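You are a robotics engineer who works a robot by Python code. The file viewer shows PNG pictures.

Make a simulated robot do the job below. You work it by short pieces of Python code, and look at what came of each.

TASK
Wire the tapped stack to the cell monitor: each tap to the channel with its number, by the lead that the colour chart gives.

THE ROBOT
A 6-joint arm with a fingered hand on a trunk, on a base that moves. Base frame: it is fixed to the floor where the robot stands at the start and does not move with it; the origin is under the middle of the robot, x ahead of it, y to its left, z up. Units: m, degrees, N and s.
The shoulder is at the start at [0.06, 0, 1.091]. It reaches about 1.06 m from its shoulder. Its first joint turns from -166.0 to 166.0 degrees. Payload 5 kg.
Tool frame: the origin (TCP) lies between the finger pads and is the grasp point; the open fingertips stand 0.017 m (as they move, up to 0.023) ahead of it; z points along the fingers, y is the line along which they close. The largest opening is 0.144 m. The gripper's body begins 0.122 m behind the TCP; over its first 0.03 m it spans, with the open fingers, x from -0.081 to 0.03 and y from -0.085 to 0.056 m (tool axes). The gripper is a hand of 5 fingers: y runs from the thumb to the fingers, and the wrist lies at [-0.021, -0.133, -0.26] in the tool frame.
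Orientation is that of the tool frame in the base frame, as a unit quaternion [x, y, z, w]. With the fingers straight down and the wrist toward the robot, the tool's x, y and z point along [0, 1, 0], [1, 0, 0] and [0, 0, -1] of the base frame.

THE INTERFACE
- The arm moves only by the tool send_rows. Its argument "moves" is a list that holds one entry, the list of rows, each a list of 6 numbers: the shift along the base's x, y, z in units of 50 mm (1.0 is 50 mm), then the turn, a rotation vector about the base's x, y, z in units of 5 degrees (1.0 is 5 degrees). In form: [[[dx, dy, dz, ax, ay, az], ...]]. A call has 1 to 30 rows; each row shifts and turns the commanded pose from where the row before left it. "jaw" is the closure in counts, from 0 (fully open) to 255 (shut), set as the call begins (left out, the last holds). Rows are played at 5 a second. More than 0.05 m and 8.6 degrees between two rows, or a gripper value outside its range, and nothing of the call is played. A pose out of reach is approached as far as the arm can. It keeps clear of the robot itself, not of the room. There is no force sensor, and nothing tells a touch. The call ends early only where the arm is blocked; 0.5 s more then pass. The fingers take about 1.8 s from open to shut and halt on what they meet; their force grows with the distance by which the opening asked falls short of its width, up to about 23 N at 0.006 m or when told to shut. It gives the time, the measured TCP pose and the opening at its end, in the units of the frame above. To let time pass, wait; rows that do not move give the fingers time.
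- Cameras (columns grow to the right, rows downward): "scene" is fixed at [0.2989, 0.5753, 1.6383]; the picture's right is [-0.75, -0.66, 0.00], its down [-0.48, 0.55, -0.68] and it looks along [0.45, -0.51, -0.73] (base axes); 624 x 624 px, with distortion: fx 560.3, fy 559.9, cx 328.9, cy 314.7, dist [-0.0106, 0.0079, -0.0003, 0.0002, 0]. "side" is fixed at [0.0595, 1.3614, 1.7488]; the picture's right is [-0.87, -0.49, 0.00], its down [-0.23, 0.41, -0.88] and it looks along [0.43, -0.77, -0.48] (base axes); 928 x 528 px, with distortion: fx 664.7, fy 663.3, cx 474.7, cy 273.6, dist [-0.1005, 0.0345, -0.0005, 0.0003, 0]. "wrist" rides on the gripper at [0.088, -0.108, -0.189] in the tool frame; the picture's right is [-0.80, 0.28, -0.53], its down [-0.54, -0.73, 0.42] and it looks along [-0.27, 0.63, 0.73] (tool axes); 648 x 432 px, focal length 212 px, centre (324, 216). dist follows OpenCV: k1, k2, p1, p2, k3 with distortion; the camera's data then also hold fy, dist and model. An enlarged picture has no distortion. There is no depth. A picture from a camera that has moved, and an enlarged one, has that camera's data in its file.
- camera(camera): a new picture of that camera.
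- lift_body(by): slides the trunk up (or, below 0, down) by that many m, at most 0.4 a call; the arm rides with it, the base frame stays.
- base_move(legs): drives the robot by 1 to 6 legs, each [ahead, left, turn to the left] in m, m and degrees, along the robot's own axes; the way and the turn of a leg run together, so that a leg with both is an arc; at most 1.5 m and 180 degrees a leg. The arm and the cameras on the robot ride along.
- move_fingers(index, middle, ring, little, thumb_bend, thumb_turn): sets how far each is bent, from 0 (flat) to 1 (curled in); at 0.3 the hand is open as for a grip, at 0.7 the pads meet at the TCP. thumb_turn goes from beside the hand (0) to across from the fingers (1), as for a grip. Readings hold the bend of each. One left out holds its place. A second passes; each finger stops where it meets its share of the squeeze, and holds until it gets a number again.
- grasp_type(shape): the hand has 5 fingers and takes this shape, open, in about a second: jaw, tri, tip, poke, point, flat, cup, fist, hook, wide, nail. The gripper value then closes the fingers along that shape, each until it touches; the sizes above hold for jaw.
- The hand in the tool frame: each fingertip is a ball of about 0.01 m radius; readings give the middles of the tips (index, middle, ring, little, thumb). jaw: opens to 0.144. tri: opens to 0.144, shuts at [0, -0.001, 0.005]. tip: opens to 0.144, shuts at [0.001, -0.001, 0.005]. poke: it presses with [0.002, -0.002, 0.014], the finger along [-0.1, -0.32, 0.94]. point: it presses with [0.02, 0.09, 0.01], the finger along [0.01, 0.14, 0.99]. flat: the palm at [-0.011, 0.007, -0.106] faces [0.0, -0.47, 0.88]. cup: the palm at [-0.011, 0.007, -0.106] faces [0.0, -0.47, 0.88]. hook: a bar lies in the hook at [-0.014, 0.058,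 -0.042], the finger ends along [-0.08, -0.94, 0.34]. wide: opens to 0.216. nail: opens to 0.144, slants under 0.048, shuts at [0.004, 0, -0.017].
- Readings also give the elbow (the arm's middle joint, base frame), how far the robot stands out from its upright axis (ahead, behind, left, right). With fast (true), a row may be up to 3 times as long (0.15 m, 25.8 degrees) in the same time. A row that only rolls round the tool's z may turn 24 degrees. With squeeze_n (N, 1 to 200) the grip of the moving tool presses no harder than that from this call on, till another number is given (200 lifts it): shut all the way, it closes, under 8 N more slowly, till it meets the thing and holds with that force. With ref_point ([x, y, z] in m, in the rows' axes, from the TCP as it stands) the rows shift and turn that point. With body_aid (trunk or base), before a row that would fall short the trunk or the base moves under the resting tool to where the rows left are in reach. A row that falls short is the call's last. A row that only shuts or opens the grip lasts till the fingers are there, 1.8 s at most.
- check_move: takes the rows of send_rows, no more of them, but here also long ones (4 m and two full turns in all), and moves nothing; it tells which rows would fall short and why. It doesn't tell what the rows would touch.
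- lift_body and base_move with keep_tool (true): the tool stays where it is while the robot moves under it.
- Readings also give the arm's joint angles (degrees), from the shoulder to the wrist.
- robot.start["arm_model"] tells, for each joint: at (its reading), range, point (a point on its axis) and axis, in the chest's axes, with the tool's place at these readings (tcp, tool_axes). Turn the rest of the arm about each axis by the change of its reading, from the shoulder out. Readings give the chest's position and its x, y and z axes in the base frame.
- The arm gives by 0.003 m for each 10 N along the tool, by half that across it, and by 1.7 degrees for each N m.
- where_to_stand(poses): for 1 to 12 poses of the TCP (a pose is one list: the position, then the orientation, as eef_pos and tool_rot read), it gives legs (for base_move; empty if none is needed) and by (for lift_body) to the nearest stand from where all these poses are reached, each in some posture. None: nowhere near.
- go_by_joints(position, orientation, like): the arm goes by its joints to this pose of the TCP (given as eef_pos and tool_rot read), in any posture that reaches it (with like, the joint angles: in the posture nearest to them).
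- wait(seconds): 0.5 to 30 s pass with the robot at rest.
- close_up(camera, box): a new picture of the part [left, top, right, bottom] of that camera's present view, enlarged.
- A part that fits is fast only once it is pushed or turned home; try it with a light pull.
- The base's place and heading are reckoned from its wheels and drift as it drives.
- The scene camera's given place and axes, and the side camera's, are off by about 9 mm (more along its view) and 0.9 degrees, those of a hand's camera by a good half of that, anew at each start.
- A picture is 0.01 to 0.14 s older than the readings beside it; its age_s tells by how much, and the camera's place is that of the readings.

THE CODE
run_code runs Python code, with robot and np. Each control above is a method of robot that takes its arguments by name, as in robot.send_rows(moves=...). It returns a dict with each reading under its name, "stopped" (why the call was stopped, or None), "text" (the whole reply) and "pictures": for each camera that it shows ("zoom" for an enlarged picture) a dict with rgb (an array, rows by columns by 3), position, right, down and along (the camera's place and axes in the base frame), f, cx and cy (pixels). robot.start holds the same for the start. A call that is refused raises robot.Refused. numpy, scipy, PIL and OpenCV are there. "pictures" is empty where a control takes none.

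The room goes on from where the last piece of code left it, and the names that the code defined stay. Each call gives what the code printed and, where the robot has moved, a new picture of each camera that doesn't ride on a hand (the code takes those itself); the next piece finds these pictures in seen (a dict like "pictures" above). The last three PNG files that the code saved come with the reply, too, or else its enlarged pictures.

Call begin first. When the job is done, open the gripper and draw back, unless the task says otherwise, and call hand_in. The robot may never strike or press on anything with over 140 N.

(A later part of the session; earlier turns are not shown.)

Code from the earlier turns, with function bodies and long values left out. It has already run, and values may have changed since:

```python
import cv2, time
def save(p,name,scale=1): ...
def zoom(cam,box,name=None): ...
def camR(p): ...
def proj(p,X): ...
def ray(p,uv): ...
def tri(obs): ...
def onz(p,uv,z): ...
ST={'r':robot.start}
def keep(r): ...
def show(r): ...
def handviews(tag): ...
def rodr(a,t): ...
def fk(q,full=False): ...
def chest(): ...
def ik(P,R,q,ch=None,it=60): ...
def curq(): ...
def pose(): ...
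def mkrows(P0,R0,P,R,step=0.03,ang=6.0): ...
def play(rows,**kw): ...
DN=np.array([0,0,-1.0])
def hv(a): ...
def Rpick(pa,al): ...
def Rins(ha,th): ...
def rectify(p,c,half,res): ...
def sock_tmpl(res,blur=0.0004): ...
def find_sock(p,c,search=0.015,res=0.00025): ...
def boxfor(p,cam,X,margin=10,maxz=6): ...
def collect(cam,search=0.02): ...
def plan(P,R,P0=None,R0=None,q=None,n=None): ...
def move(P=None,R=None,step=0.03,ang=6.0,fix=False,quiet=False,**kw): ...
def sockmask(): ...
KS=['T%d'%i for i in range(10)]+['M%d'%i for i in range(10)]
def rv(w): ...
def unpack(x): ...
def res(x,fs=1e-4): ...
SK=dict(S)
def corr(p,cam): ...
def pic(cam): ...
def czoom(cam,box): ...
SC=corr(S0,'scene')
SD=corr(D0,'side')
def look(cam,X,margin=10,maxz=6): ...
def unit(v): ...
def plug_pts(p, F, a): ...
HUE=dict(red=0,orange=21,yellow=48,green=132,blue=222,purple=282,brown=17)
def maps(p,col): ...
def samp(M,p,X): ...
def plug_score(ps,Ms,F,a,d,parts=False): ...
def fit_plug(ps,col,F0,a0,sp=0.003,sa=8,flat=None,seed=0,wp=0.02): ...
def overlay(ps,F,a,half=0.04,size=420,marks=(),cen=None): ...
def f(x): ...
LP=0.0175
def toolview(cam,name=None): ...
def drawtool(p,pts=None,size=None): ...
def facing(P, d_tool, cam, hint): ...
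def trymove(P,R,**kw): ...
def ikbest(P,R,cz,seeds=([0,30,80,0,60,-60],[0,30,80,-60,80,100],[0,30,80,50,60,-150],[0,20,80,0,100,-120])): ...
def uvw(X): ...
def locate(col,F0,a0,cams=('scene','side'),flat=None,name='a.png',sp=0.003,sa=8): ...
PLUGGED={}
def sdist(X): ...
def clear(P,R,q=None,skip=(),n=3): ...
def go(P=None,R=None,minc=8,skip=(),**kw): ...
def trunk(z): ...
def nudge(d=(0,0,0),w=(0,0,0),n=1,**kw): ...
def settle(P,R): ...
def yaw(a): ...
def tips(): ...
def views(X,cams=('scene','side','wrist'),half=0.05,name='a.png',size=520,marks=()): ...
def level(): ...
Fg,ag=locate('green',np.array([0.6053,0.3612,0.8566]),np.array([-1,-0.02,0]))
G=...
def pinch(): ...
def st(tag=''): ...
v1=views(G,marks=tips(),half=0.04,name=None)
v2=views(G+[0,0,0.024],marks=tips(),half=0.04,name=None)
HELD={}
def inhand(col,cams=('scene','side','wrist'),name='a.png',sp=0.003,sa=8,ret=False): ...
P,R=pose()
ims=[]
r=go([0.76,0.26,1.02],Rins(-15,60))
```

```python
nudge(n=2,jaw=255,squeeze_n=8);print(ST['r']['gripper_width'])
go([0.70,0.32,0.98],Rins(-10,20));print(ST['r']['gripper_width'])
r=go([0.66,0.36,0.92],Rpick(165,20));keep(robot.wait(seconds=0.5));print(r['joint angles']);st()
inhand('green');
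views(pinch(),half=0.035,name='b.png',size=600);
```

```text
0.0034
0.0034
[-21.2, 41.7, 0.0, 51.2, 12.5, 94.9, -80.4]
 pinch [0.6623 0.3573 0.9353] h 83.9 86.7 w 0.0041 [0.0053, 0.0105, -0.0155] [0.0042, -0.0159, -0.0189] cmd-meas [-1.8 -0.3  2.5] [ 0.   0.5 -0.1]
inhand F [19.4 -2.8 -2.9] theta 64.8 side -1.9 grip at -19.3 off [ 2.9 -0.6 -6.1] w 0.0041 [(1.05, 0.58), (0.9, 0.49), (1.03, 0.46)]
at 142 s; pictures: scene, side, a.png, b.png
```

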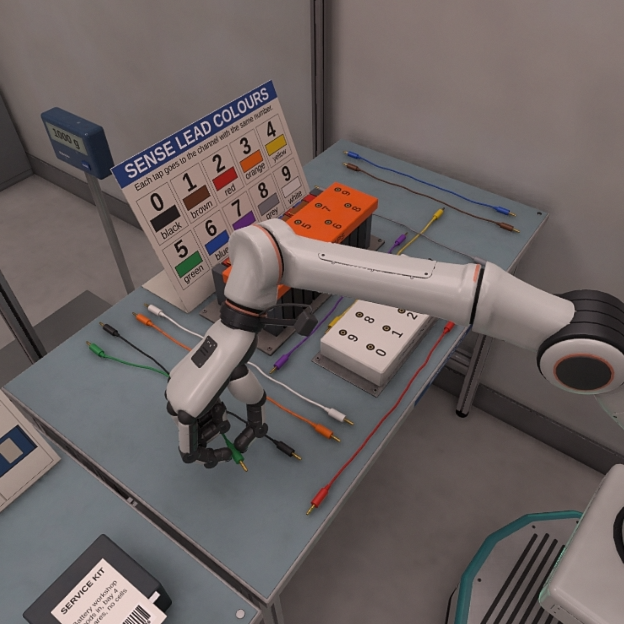

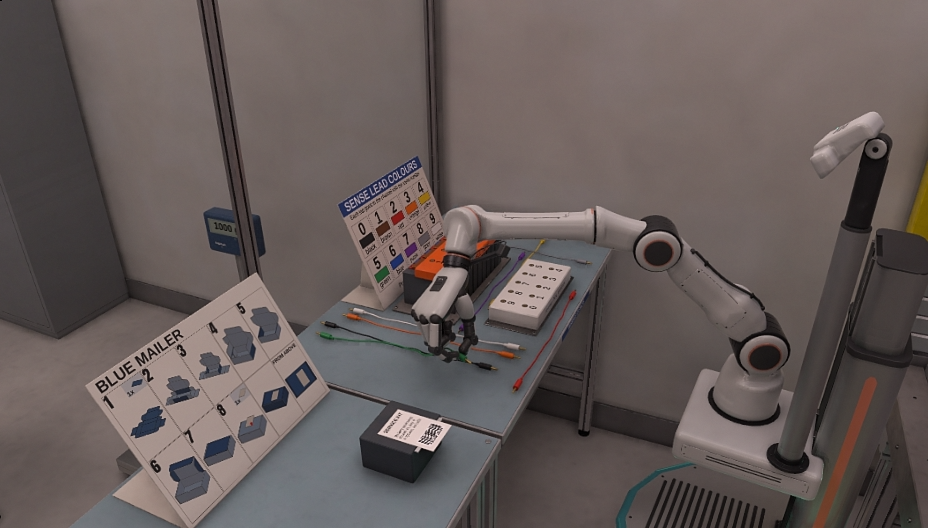

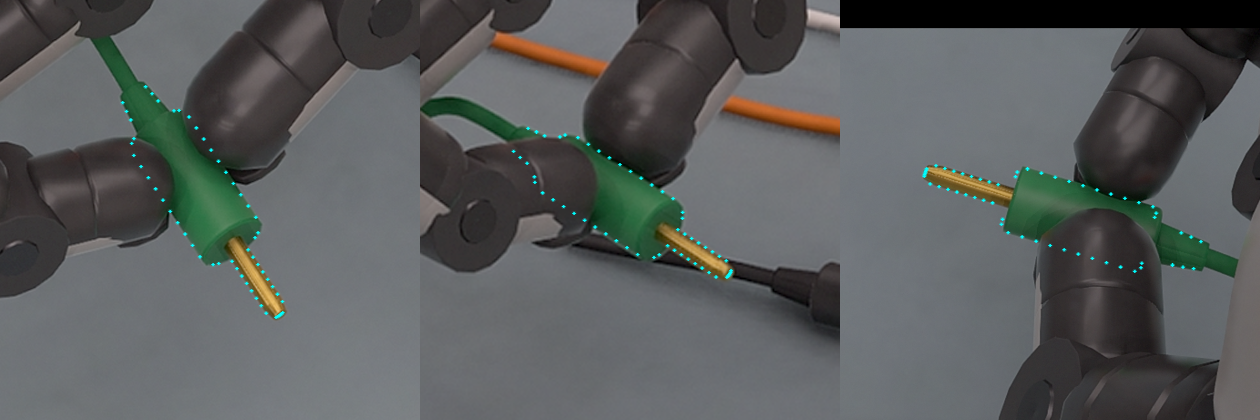

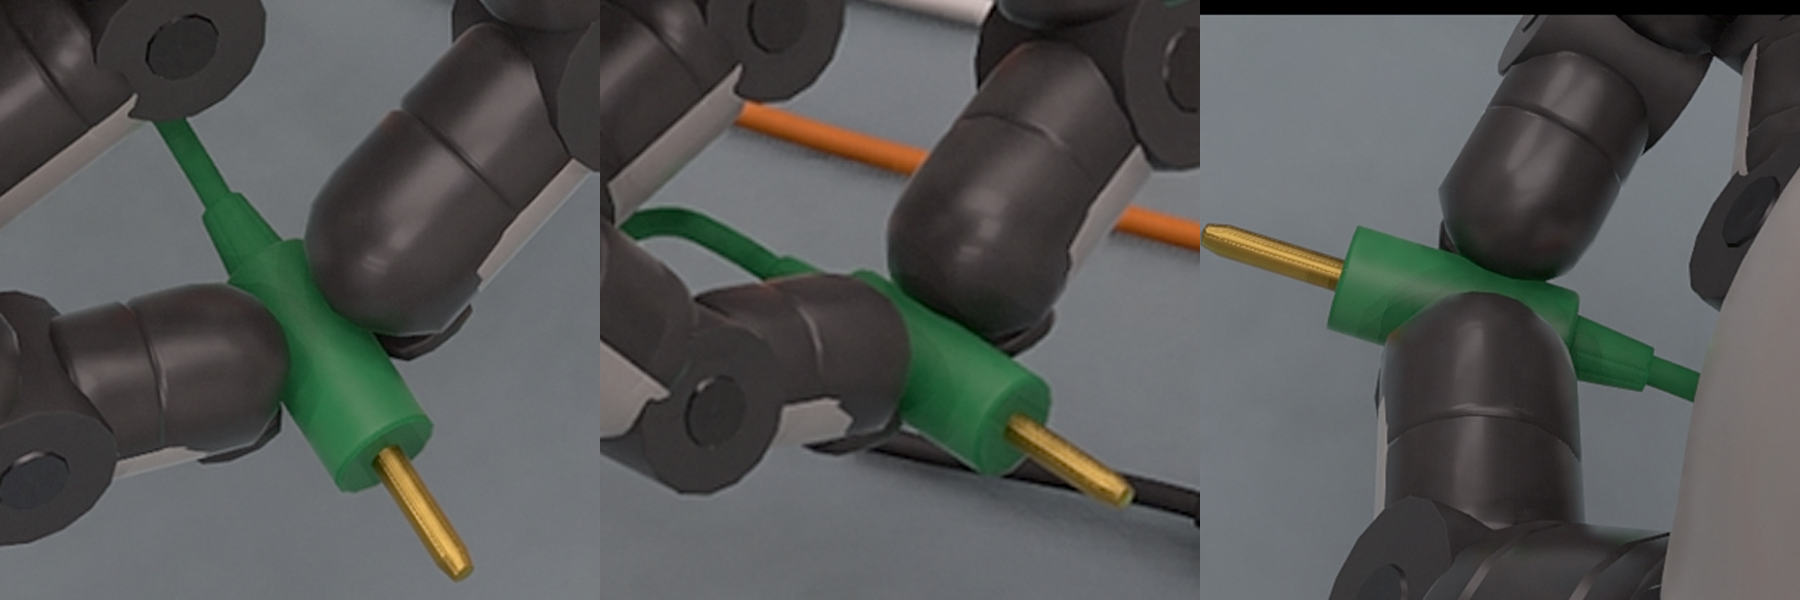

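```python
go([0.72,0.36,1.05],Rins(-10,25));trunk(1.0)
go([0.80,0.36,1.2],Rins(-5,55),step=0.02)
r=go([0.78,0.34,1.33],Rins(-5,55),step=0.015);print(r['joint angles'],r['gripper_width']);keep(robot.wait(seconds=1))
views([0.85,0.33,1.1],half=0.3,name='b.png',size=600,cams=('scene','side'));
```

```text
[-29.7, 22.3, 0.0, 46.0, -6.9, 57.3, -91.3] 0.0035
at 153 s; pictures: scene, side, b.png
```

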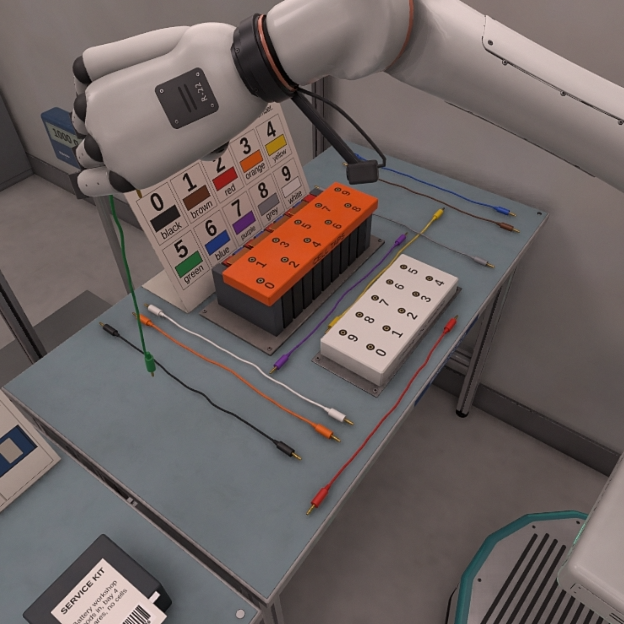

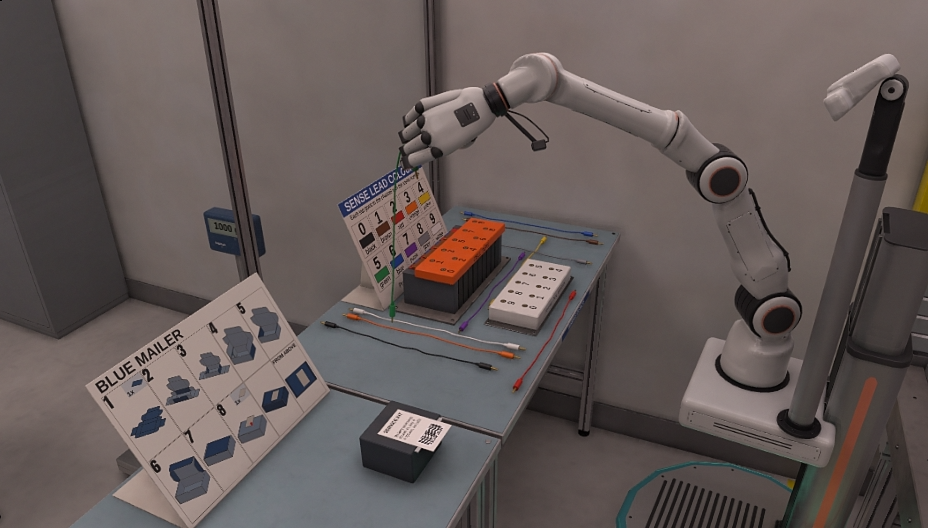

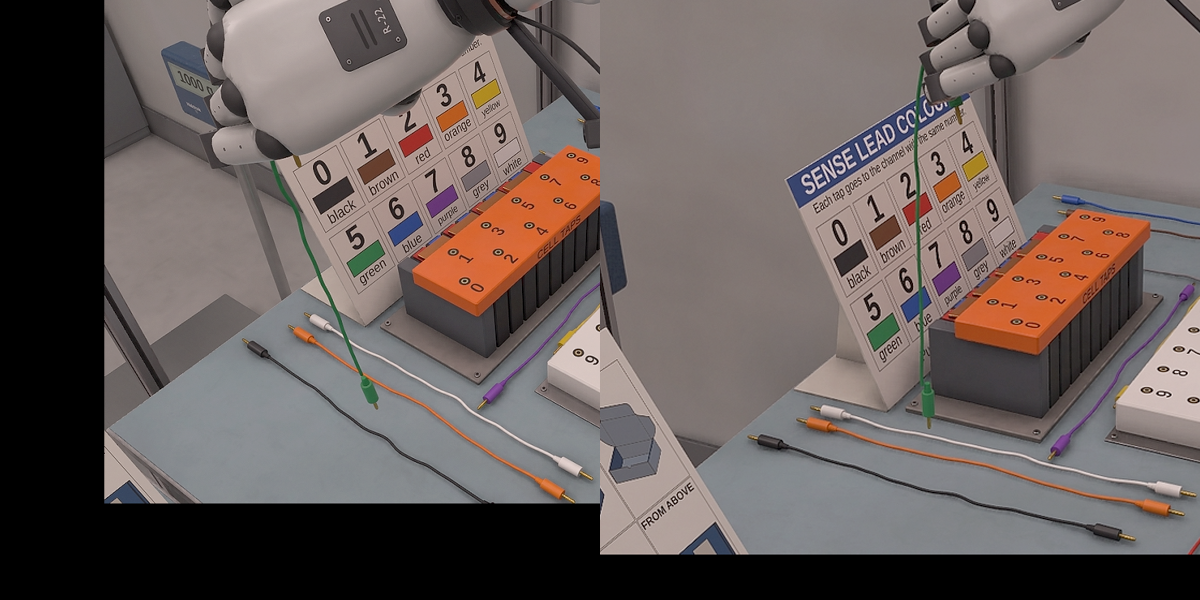

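```python
Bt,e=tri([(SC,(154,377)),(SD,(393,322))]);print(Bt,e)
FB,aB=locate('green',Bt+[0,0,0.017],DN,sp=0.005,sa=12)
for i in range(3):
    keep(robot.wait(seconds=0.8));FB,aB=locate('green',FB,aB);print(FB+LP*aB)
```

```text
[0.8281 0.3621 0.9639] [0.00053419068651466, 0.0005341906865143088]
green F [0.8273 0.3602 0.9811] yaw -63.9 elev -84.9 [(0.01, 0.04), (0.04, 0.03)]
green F [0.8272 0.3593 0.9816] yaw -67.5 elev -82.3 [(0.01, 0.04), (0.04, 0.03)]
[0.8281 0.3571 0.9642]
green F [0.8273 0.3584 0.9809] yaw -76.1 elev -81.6 [(0.01, 0.04), (0.04, 0.03)]
[0.8279 0.3559 0.9636]
green F [0.8277 0.3581 0.9806] yaw -75.0 elev -81.2 [(0.01, 0.04), (0.04, 0.03)]
[0.8284 0.3556 0.9633]
at 165 s; pictures: scene, side, a.png
```

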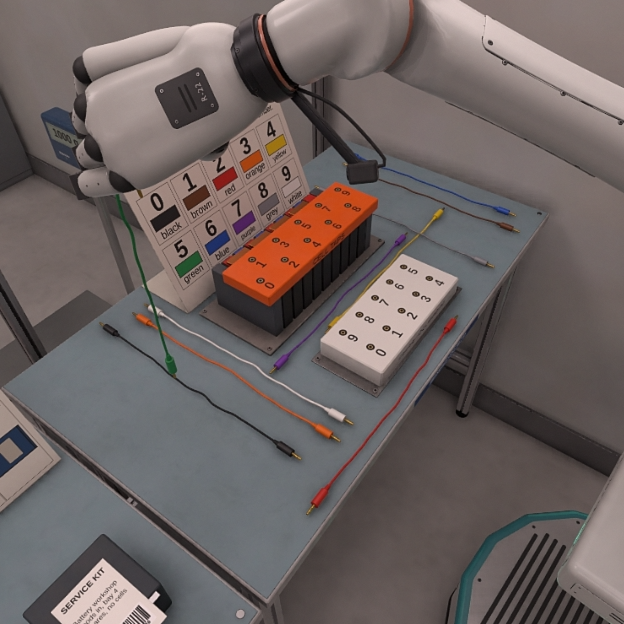

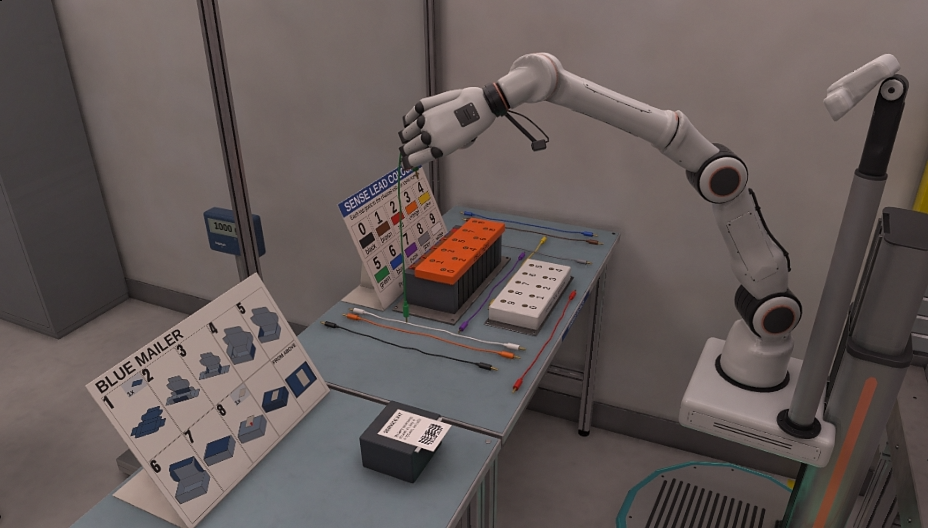

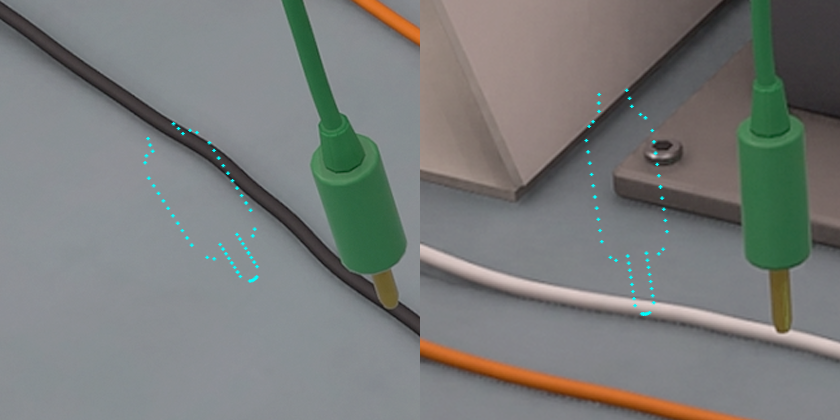

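```python
GH=[41,14]
def maps(p,col):
    rgb=p['rgb'].astype(np.float32)/255;hsv=cv2.cvtColor(cv2.GaussianBlur(rgb,(0,0),0.6),cv2.COLOR_RGB2HSV);h,s,v=hsv[...,0],hsv[...,1],hsv[...,2]
    dh=lambda h0:(h-h0+180)%360-180
    sg=lambda x:1/(1+np.exp(-np.clip(x,-30,30)))
    gold=np.exp(-(dh(GH[0])/GH[1])**4)*sg((s-0.42)/0.07)*sg((v-0.13)/0.03)
    if col in HUE: body=np.exp(-(dh(HUE[col])/(25 if col in('green','blue','purple') else 13))**4)*sg((s-0.35)/0.06)*sg((v-0.12)/0.03)
    elif col=='black': body=sg((0.3-v)/0.04)
    elif col=='white': body=sg((v-0.45)/0.06)*sg((0.3-s)/0.05)
    else: body=sg((v-0.22)/0.03)*sg((0.6-v)/0.04)*sg((0.25-s)/0.05)
    lab=cv2.cvtColor(cv2.GaussianBlur(rgb,(0,0),0.6),cv2.COLOR_RGB2Lab)
    return np.dstack([gold,body,lab]).astype(np.float32)
Bt,e=tri([(SC,(176,377)),(SD,(407,324))]);print(Bt,e)
FB,aB=locate('green',Bt+[0,0,0.017],DN,sp=0.004,sa=8);print(FB+LP*aB,FB+LP*aB-pose()[0])
keep(robot.wait(seconds=0.8));FB,aB=locate('green',FB,aB);print(FB+LP*aB)
```

```text
[0.8111 0.3356 0.9503] [0.0011613967406878627, 0.0011613967406880813]
green F [0.8078 0.3396 0.9742] yaw 153.5 elev -89.4 [(0.62, 0.9), (0.83, 0.77)]
[0.8076 0.3397 0.9567] [ 0.0281 -0.0001 -0.3761]
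green F [0.8078 0.3396 0.9741] yaw 150.4 elev -89.4 [(0.61, 0.9), (0.85, 0.78)]
[0.8076 0.3397 0.9566]
at 166 s; pictures: scene, side, a.png
```

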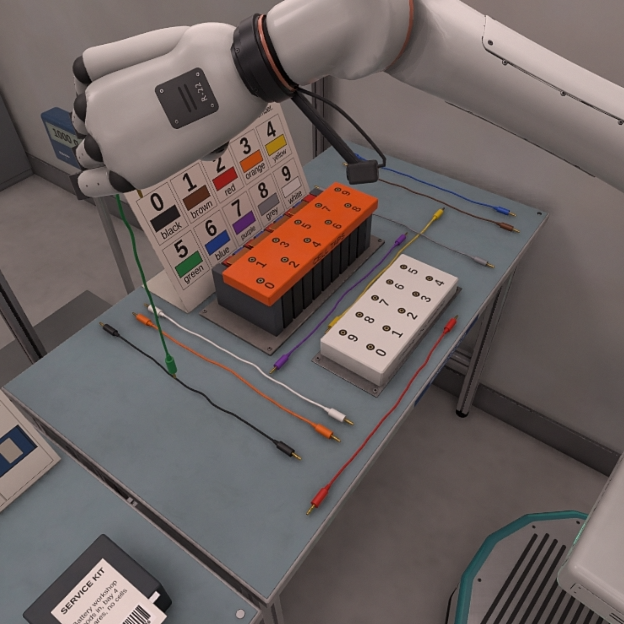

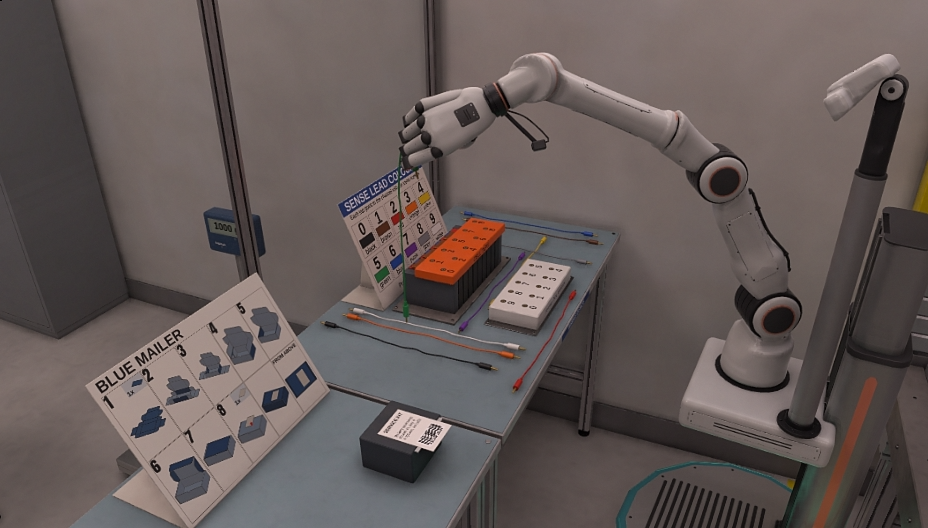

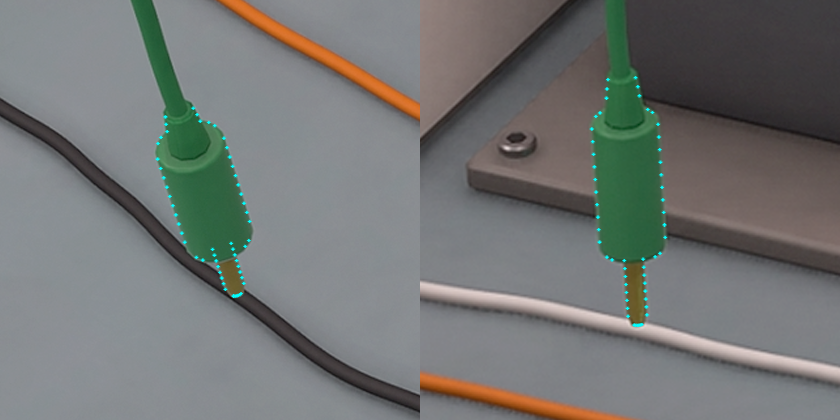

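```python
Rh=Rins(-35,55);off=rv([0,0,np.radians(-30)])@np.array([0.028,0,-0.376])
go([0.68,0.2,1.33],Rins(-15,55),step=0.015)
r=go(SK['M5']-off+[0,0,0.05],Rh,step=0.012);print(r['joint angles'])
nudge([0,0,-0.035],n=5)
r=keep(robot.wait(seconds=8))
FB,aB=locate('green',pose()[0]+off+[0,0,LP],DN,sp=0.005,sa=4);print(FB+LP*aB-SK['M5'])
views(SK['M5']+[0,0,0.02],name='b.png',half=0.05,cams=('scene','side','wrist'));
```

```text
[14.3, -8.9, 0.0, 85.2, 12.9, 53.3, -111.0]
green F [ 0.7308 -0.1556  0.9277] yaw 114.7 elev -89.2 [(0.85, 0.87), (0.81, 0.8)]
[0.0023 0.0016 0.0147]
at 189 s; pictures: scene, side, a.png, b.png
```

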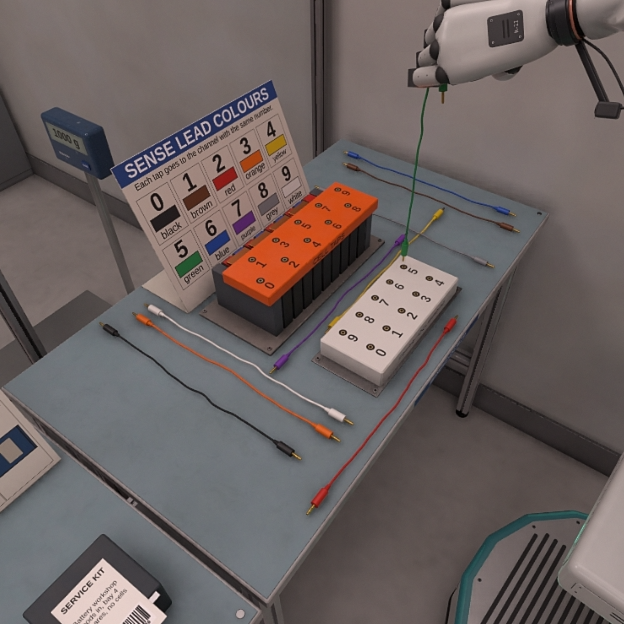

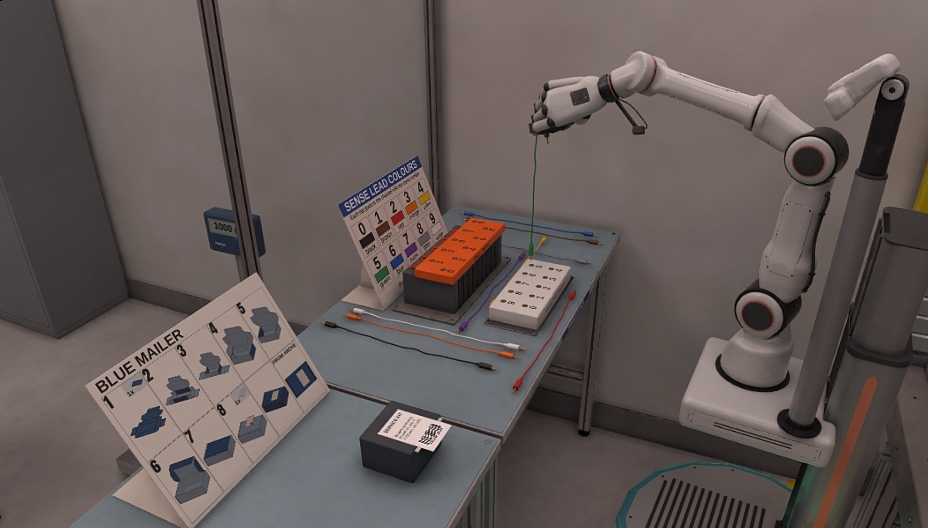

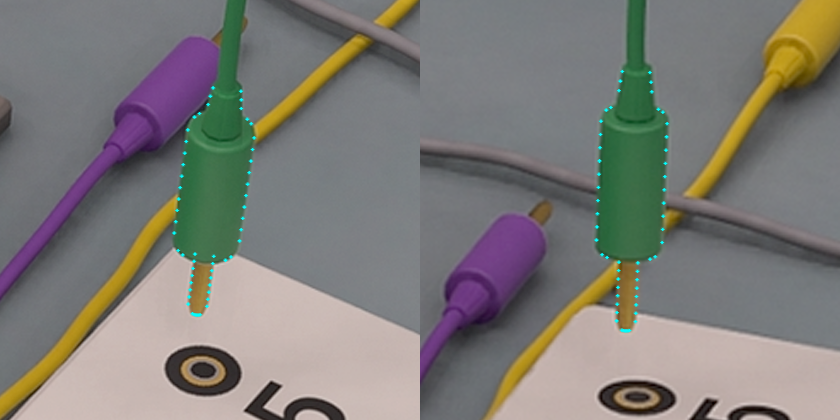

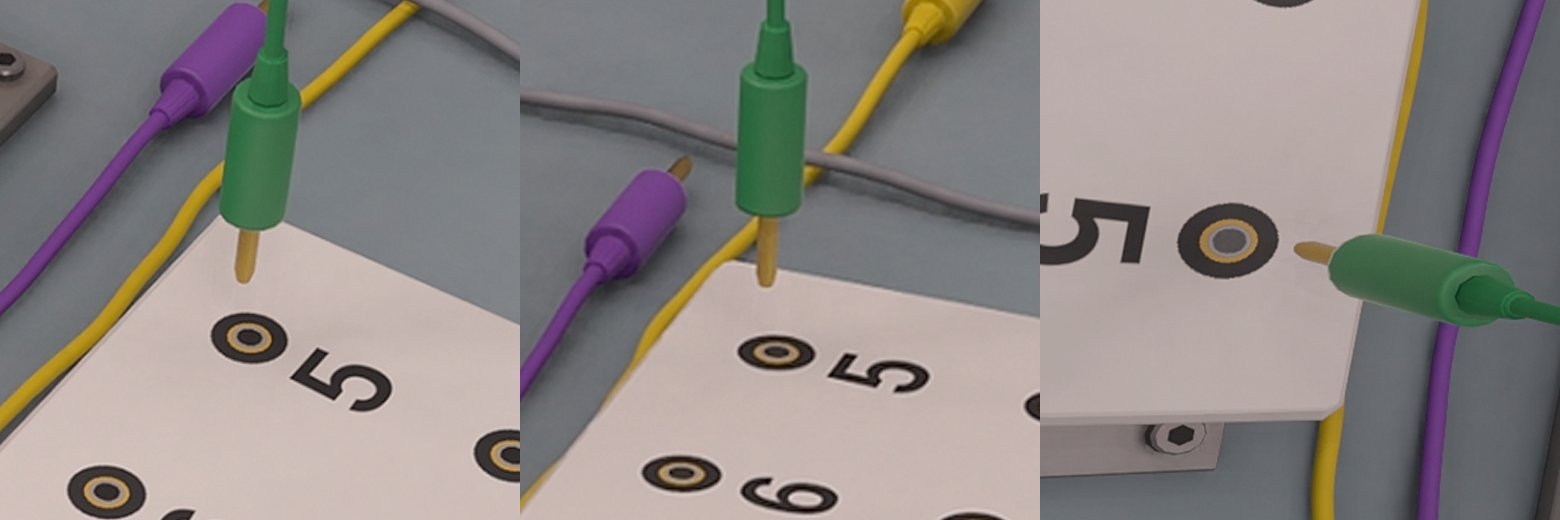

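```python
def regsock(p,ks=None,thr=0.8):
    # shift a wrist picture's camera so that the free sockets in it fall where they are known to be
    A=[];b=[];used=[]
    for k in ks or KS:
        if k in PLUGGED: continue
        v=unit(SK[k]-p['position'])
        if v[2]>-0.12: continue
        X,s=find_sock(p,SK[k],0.003+0.0012/abs(v[2]),0.0002)
        if s>thr:
            v=unit(X-p['position']);M=np.eye(3)-np.outer(v,v);A.append(M/0.00015);b.append(M@(SK[k]-X)/0.00015);used.append((k,round(s,2)))
    p=dict(p);p['reg']=used
    if A:
        d=np.linalg.lstsq(np.vstack(A+[np.eye(3)/0.0007]),np.concatenate(b+[np.zeros(3)]),rcond=None)[0];p['position']=p['position']+d;p['shift']=d
    return p
def atsock(col,k,F0,a0,cams=('scene','side','wrist'),sp=0.0015,sa=3,name='a.png',wp=0.02):
    ps=[look(c,[F0+0.02*a0,F0-0.04*a0,SK[k]],12) for c in cams];ps=[regsock(p) if p['cam']=='wrist' else p for p in ps]
    F,a,sc=fit_plug(ps,col,F0,a0,sp,sa,wp=wp);ST['im']=overlay(ps,F,a,marks=[SK[k]])
    if name: save(ST['im'],name)
    print(k,'tip-socket',((F+LP*a-SK[k])*1e3).round(2),'tilt',np.degrees(a[:2]).round(1),sc,[p.get('reg') for p in ps if p['cam']=='wrist']);return F,a
ims=[]
for h in (0.005,0.002):
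    e=SK['M5']+[0,0,h]-(FB+LP*aB);nudge(e,n=5);keep(robot.wait(seconds=4))
    FB,aB=atsock('green','M5',FB+e,aB)
ims.append(ST['im'])
e=SK['M5']+[0,0,0.002]-(FB+LP*aB);nudge(e,n=2);keep(robot.wait(seconds=3));FB=FB+e
for dz in (0.006,0.006,0.008):
    nudge([0,0,-dz],n=5);keep(robot.wait(seconds=1));FB,aB=atsock('green','M5',FB-[0,0,dz/2],aB,sp=0.003);ims.append(ST['im'])
save(np.vstack(ims),'a.png')
```

```text
M5 tip-socket [-0.9   1.11  5.28] tilt [-0.2  0.1] [(0.75, 0.82), (0.84, 0.75), (0.54, 0.54)] [[('M5', 0.85)]]
M5 tip-socket [ 0.38 -0.67  1.92] tilt [-0.   0.1] [(0.78, 0.76), (0.84, 0.73), (0.52, 0.54)] [[('M5', 0.82)]]
M5 tip-socket [-0.16  0.63 -2.84] tilt [-0.2  0.1] [(0.69, 0.72), (0.63, 0.66), (0.57, 0.25)] [[]]
M5 tip-socket [-0.05  0.32 -2.97] tilt [-3.7 -0.9] [(0.63, 0.81), (0.67, 0.73), (0.3, 0.64)] [[]]
M5 tip-socket [-0.05  0.45 -2.9 ] tilt [-3.6 -1. ] [(0.68, 0.79), (0.59, 0.72), (0.27, 0.64)] [[]]
at 220 s; pictures: scene, side, a.png
```

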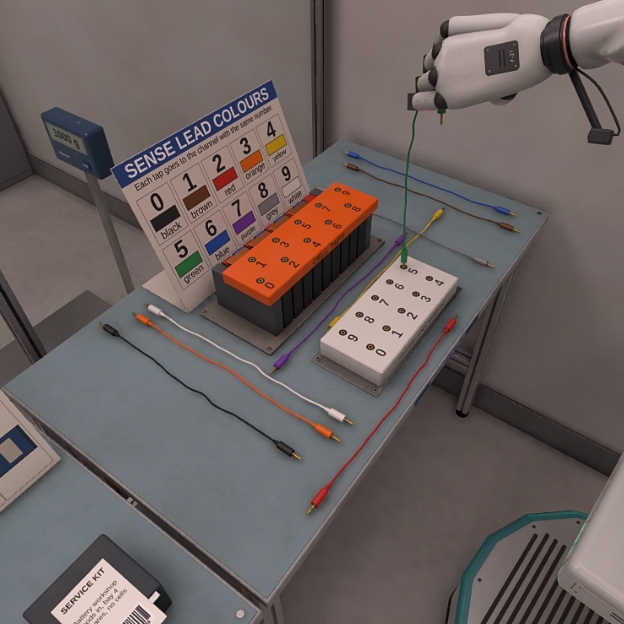

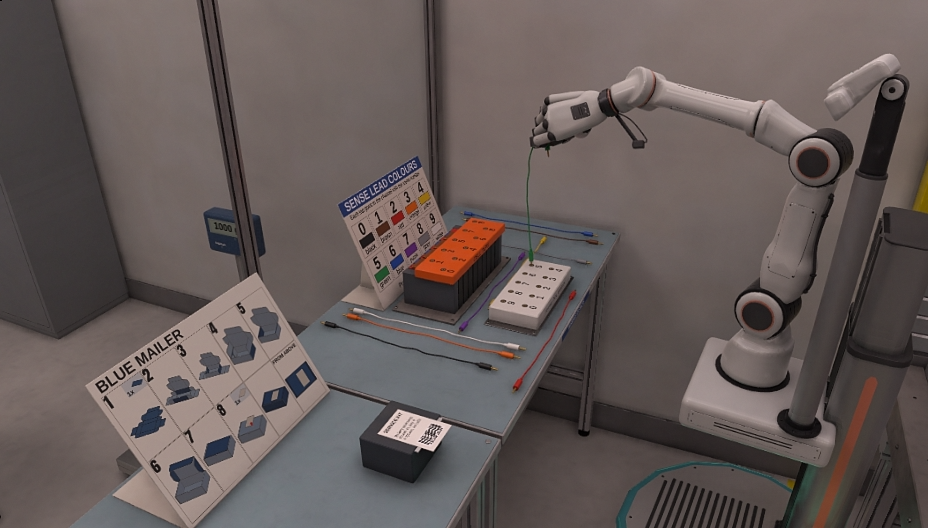

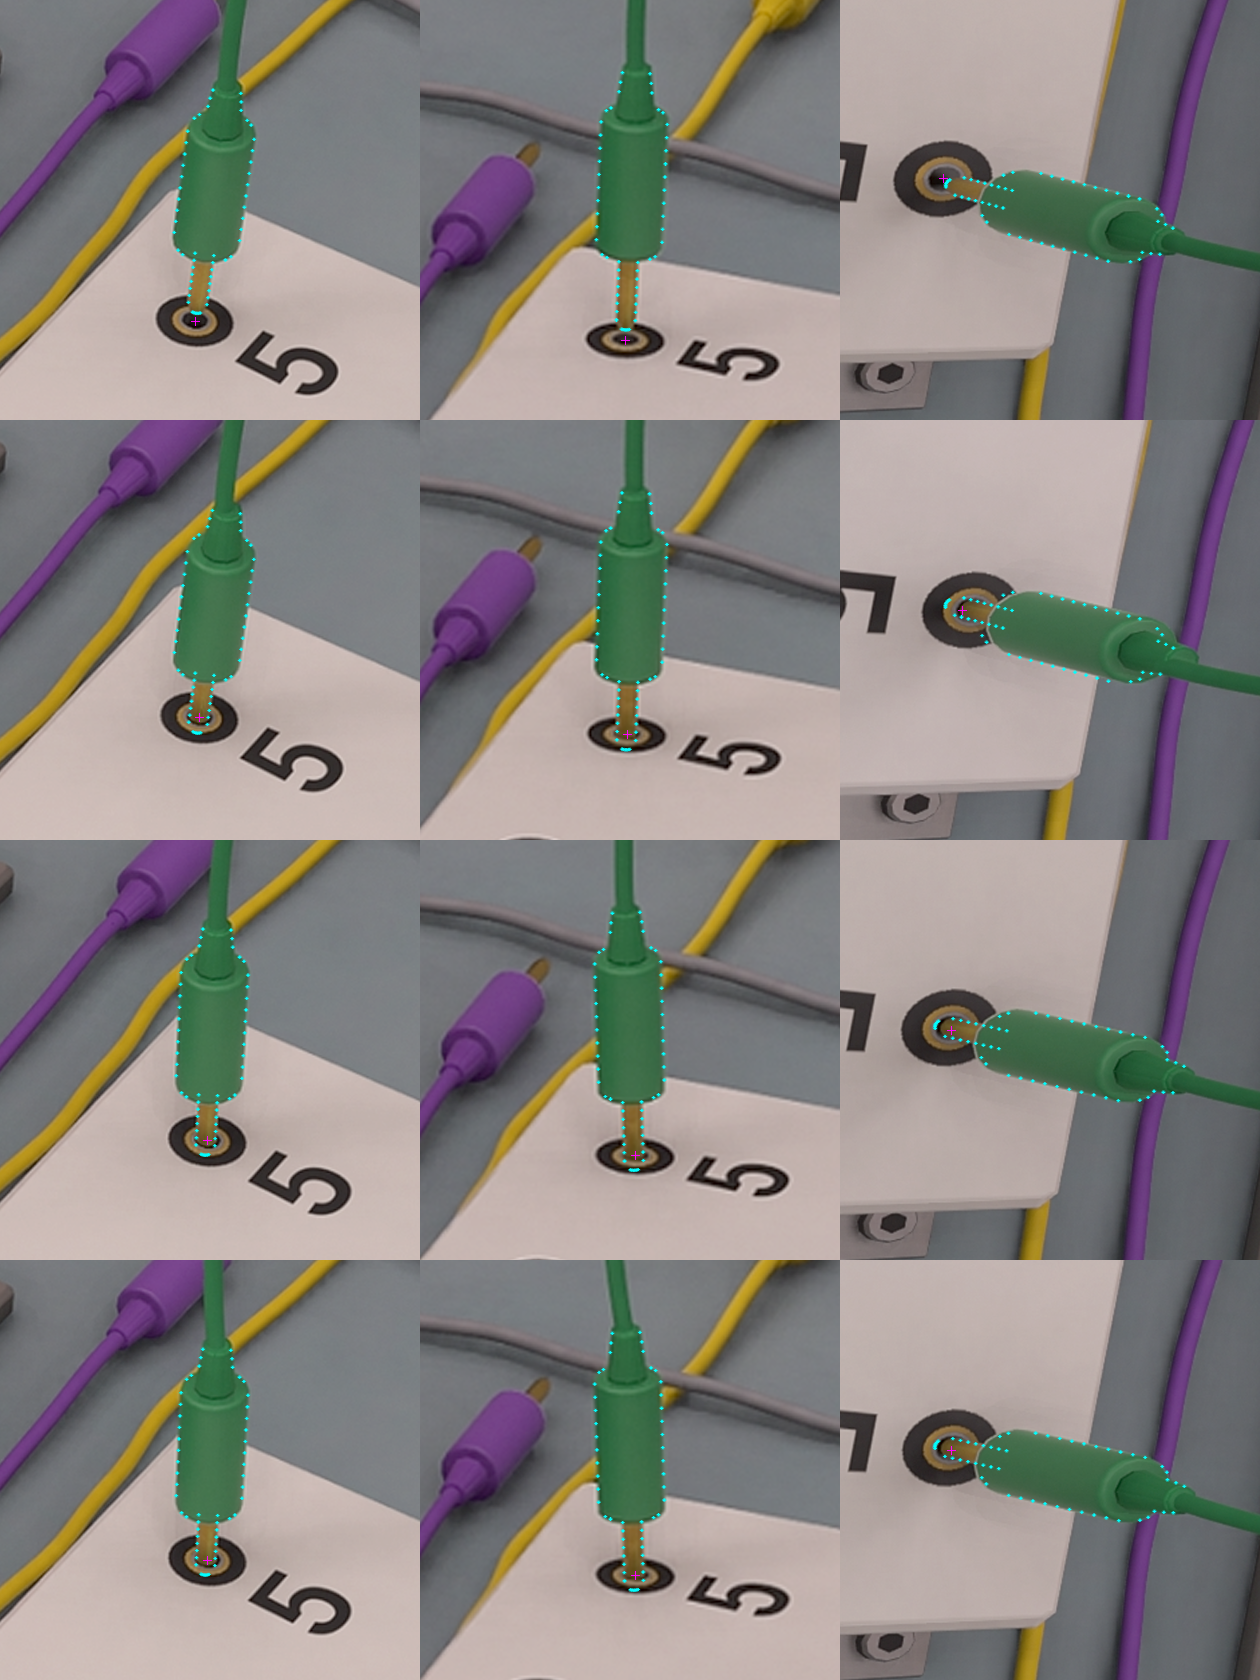

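```python
ims=[]
for P in ([0.74,-0.10,1.20],[0.78,-0.04,1.14]):
    r=go(P,Rins(-25,55),step=0.008);keep(robot.wait(seconds=1));FB,aB=atsock('green','M5',FB,aB,sp=0.003,sa=8,cams=('scene','side'));ims.append(ST['im']);print(r['gripper_width'])
save(np.vstack(ims),'a.png')
```

```text
M5 tip-socket [-0.28  0.63 -2.46] tilt [-2.9  0.4] [(0.62, 0.75), (0.72, 0.69)] []
0.0034
M5 tip-socket [-0.27  0.58 -3.01] tilt [-1.9  3.4] [(0.72, 0.76), (0.63, 0.68)] []
0.0034
at 228 s; pictures: scene, side, a.png
```

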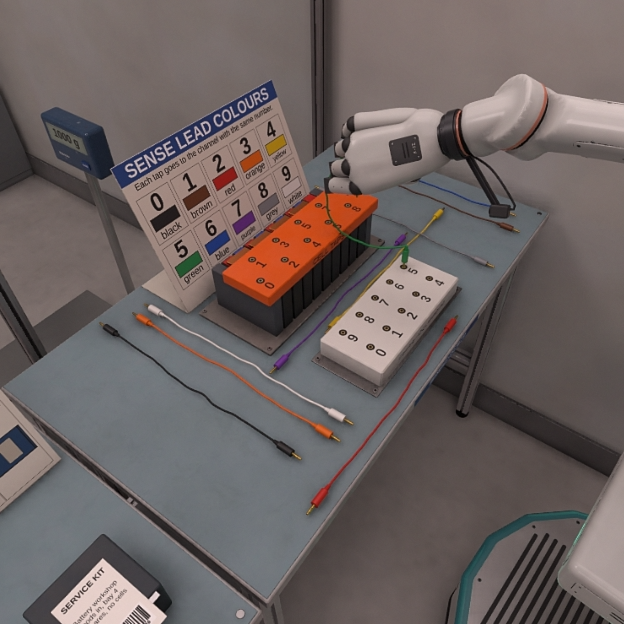

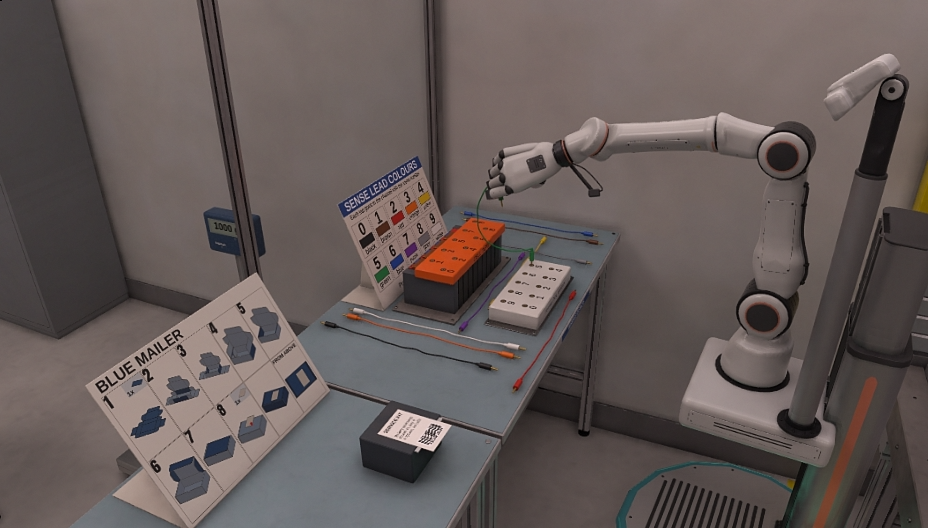

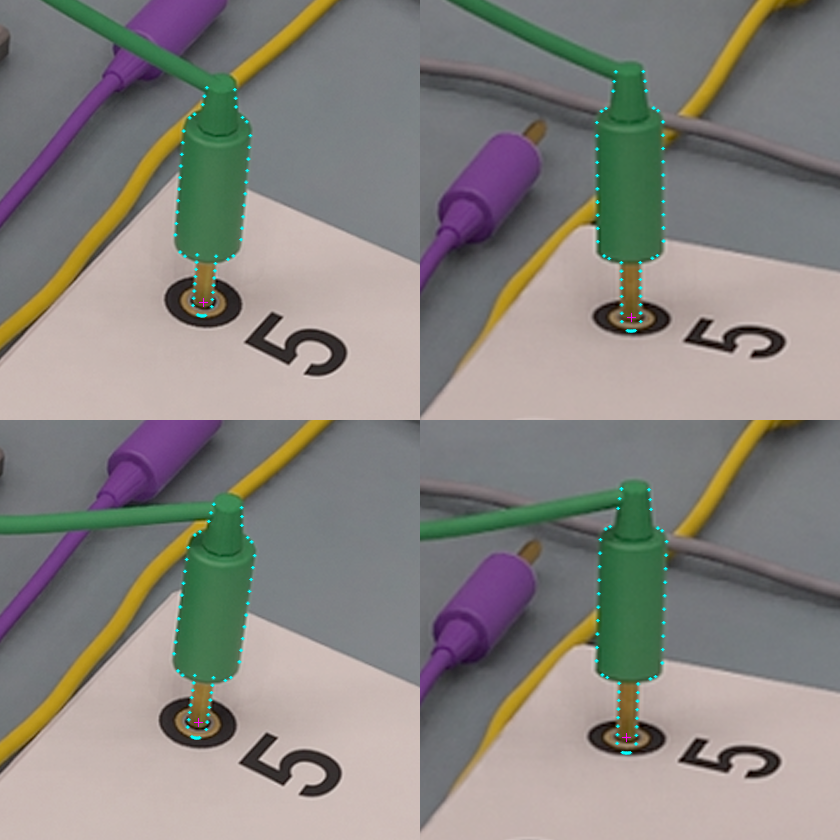

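```python
go([0.74,-0.10,1.20],Rins(-30,55),step=0.012)
go(SK['M5']-off+[0,0,-0.02],Rh,step=0.01)
nudge([0,0,0.04],n=10);keep(robot.wait(seconds=1));print(ST['r']['gripper_width'])
FB,aB=atsock('green','M5',FB+[0,0,0.02],DN,sp=0.007,sa=5,cams=('scene','side'))
inhand('green',name='b.png');
```

```text
0.0028
M5 tip-socket [-0.32  2.63 19.49] tilt [-0.7  1. ] [(0.86, 0.86), (0.79, 0.82)] []
inhand F [18.6 -3.2 -1.6] theta 71.5 side -0.6 grip at -18.1 off [ 3.1  0.5 -9.1] w 0.0028 [(1.08, 0.12), (0.91, 0.1), (0.82, 0.47)]
at 236 s; pictures: scene, side, a.png, b.png
```

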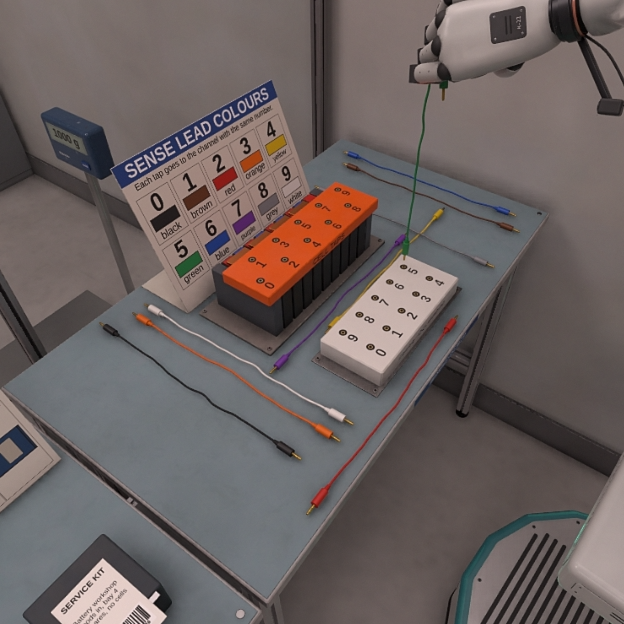

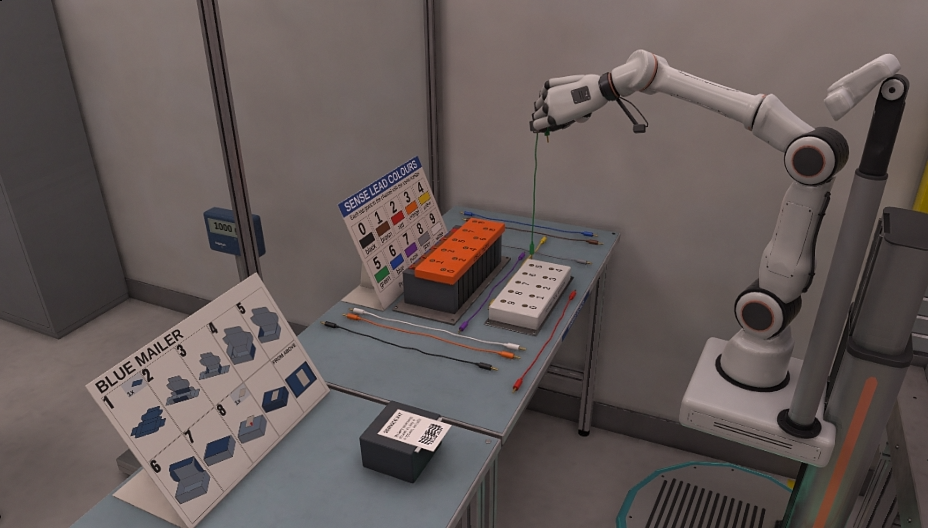

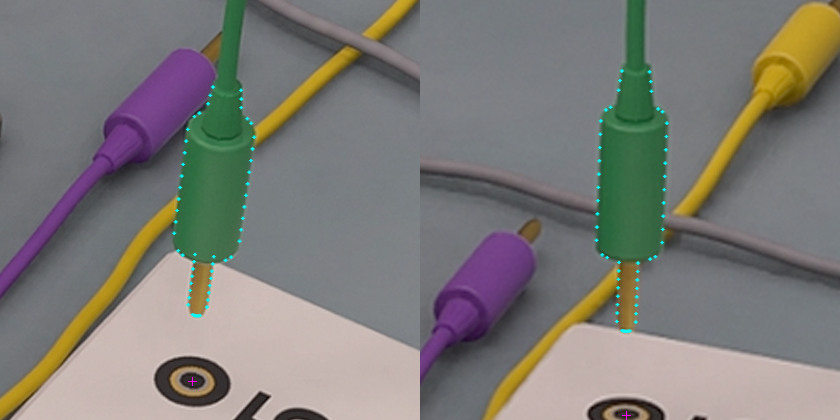

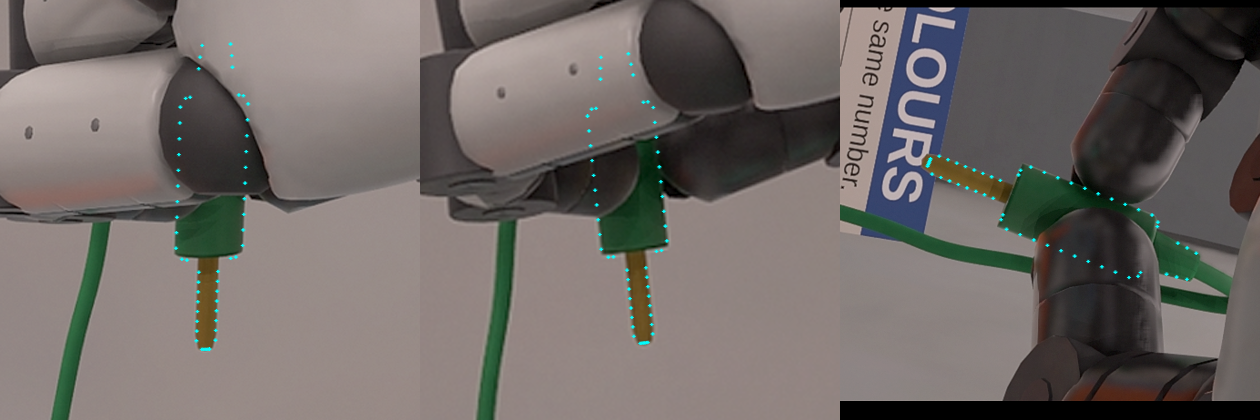

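```python
off=FB+LP*aB-pose()[0];print(off)
trunk(1.12)
go(SK['M5']-off+[0,0,0.13],step=0.012)
r=go(SK['T5']-off+[0,0,0.045],step=0.01);print(r['joint angles'])
nudge([0,0,-0.033],n=5);keep(robot.wait(seconds=5))
FB,aB=atsock('green','T5',pose()[0]+off+[0,0,LP],DN,sp=0.005,sa=3)
inhand('green',name='b.png');
```

```text
[ 0.0251 -0.0123 -0.3774]
[-1.4, 18.6, 0.0, 59.4, -3.4, 45.6, -88.3]
T5 tip-socket [ 0.44  0.3  14.28] tilt [-0.8  0. ] [(0.07, 0.62), (0.08, 0.54), (0.11, 0.43)] [[('T5', 0.98)]]
inhand F [19.4 -4.2 -0.7] theta 72.5 side -1.9 grip at -19.2 off [  3.2   1.  -10.2] w 0.0025 [(1.01, 0.13), (0.77, 0.12), (0.92, 0.36)]
at 253 s; pictures: scene, side, a.png, b.png
```

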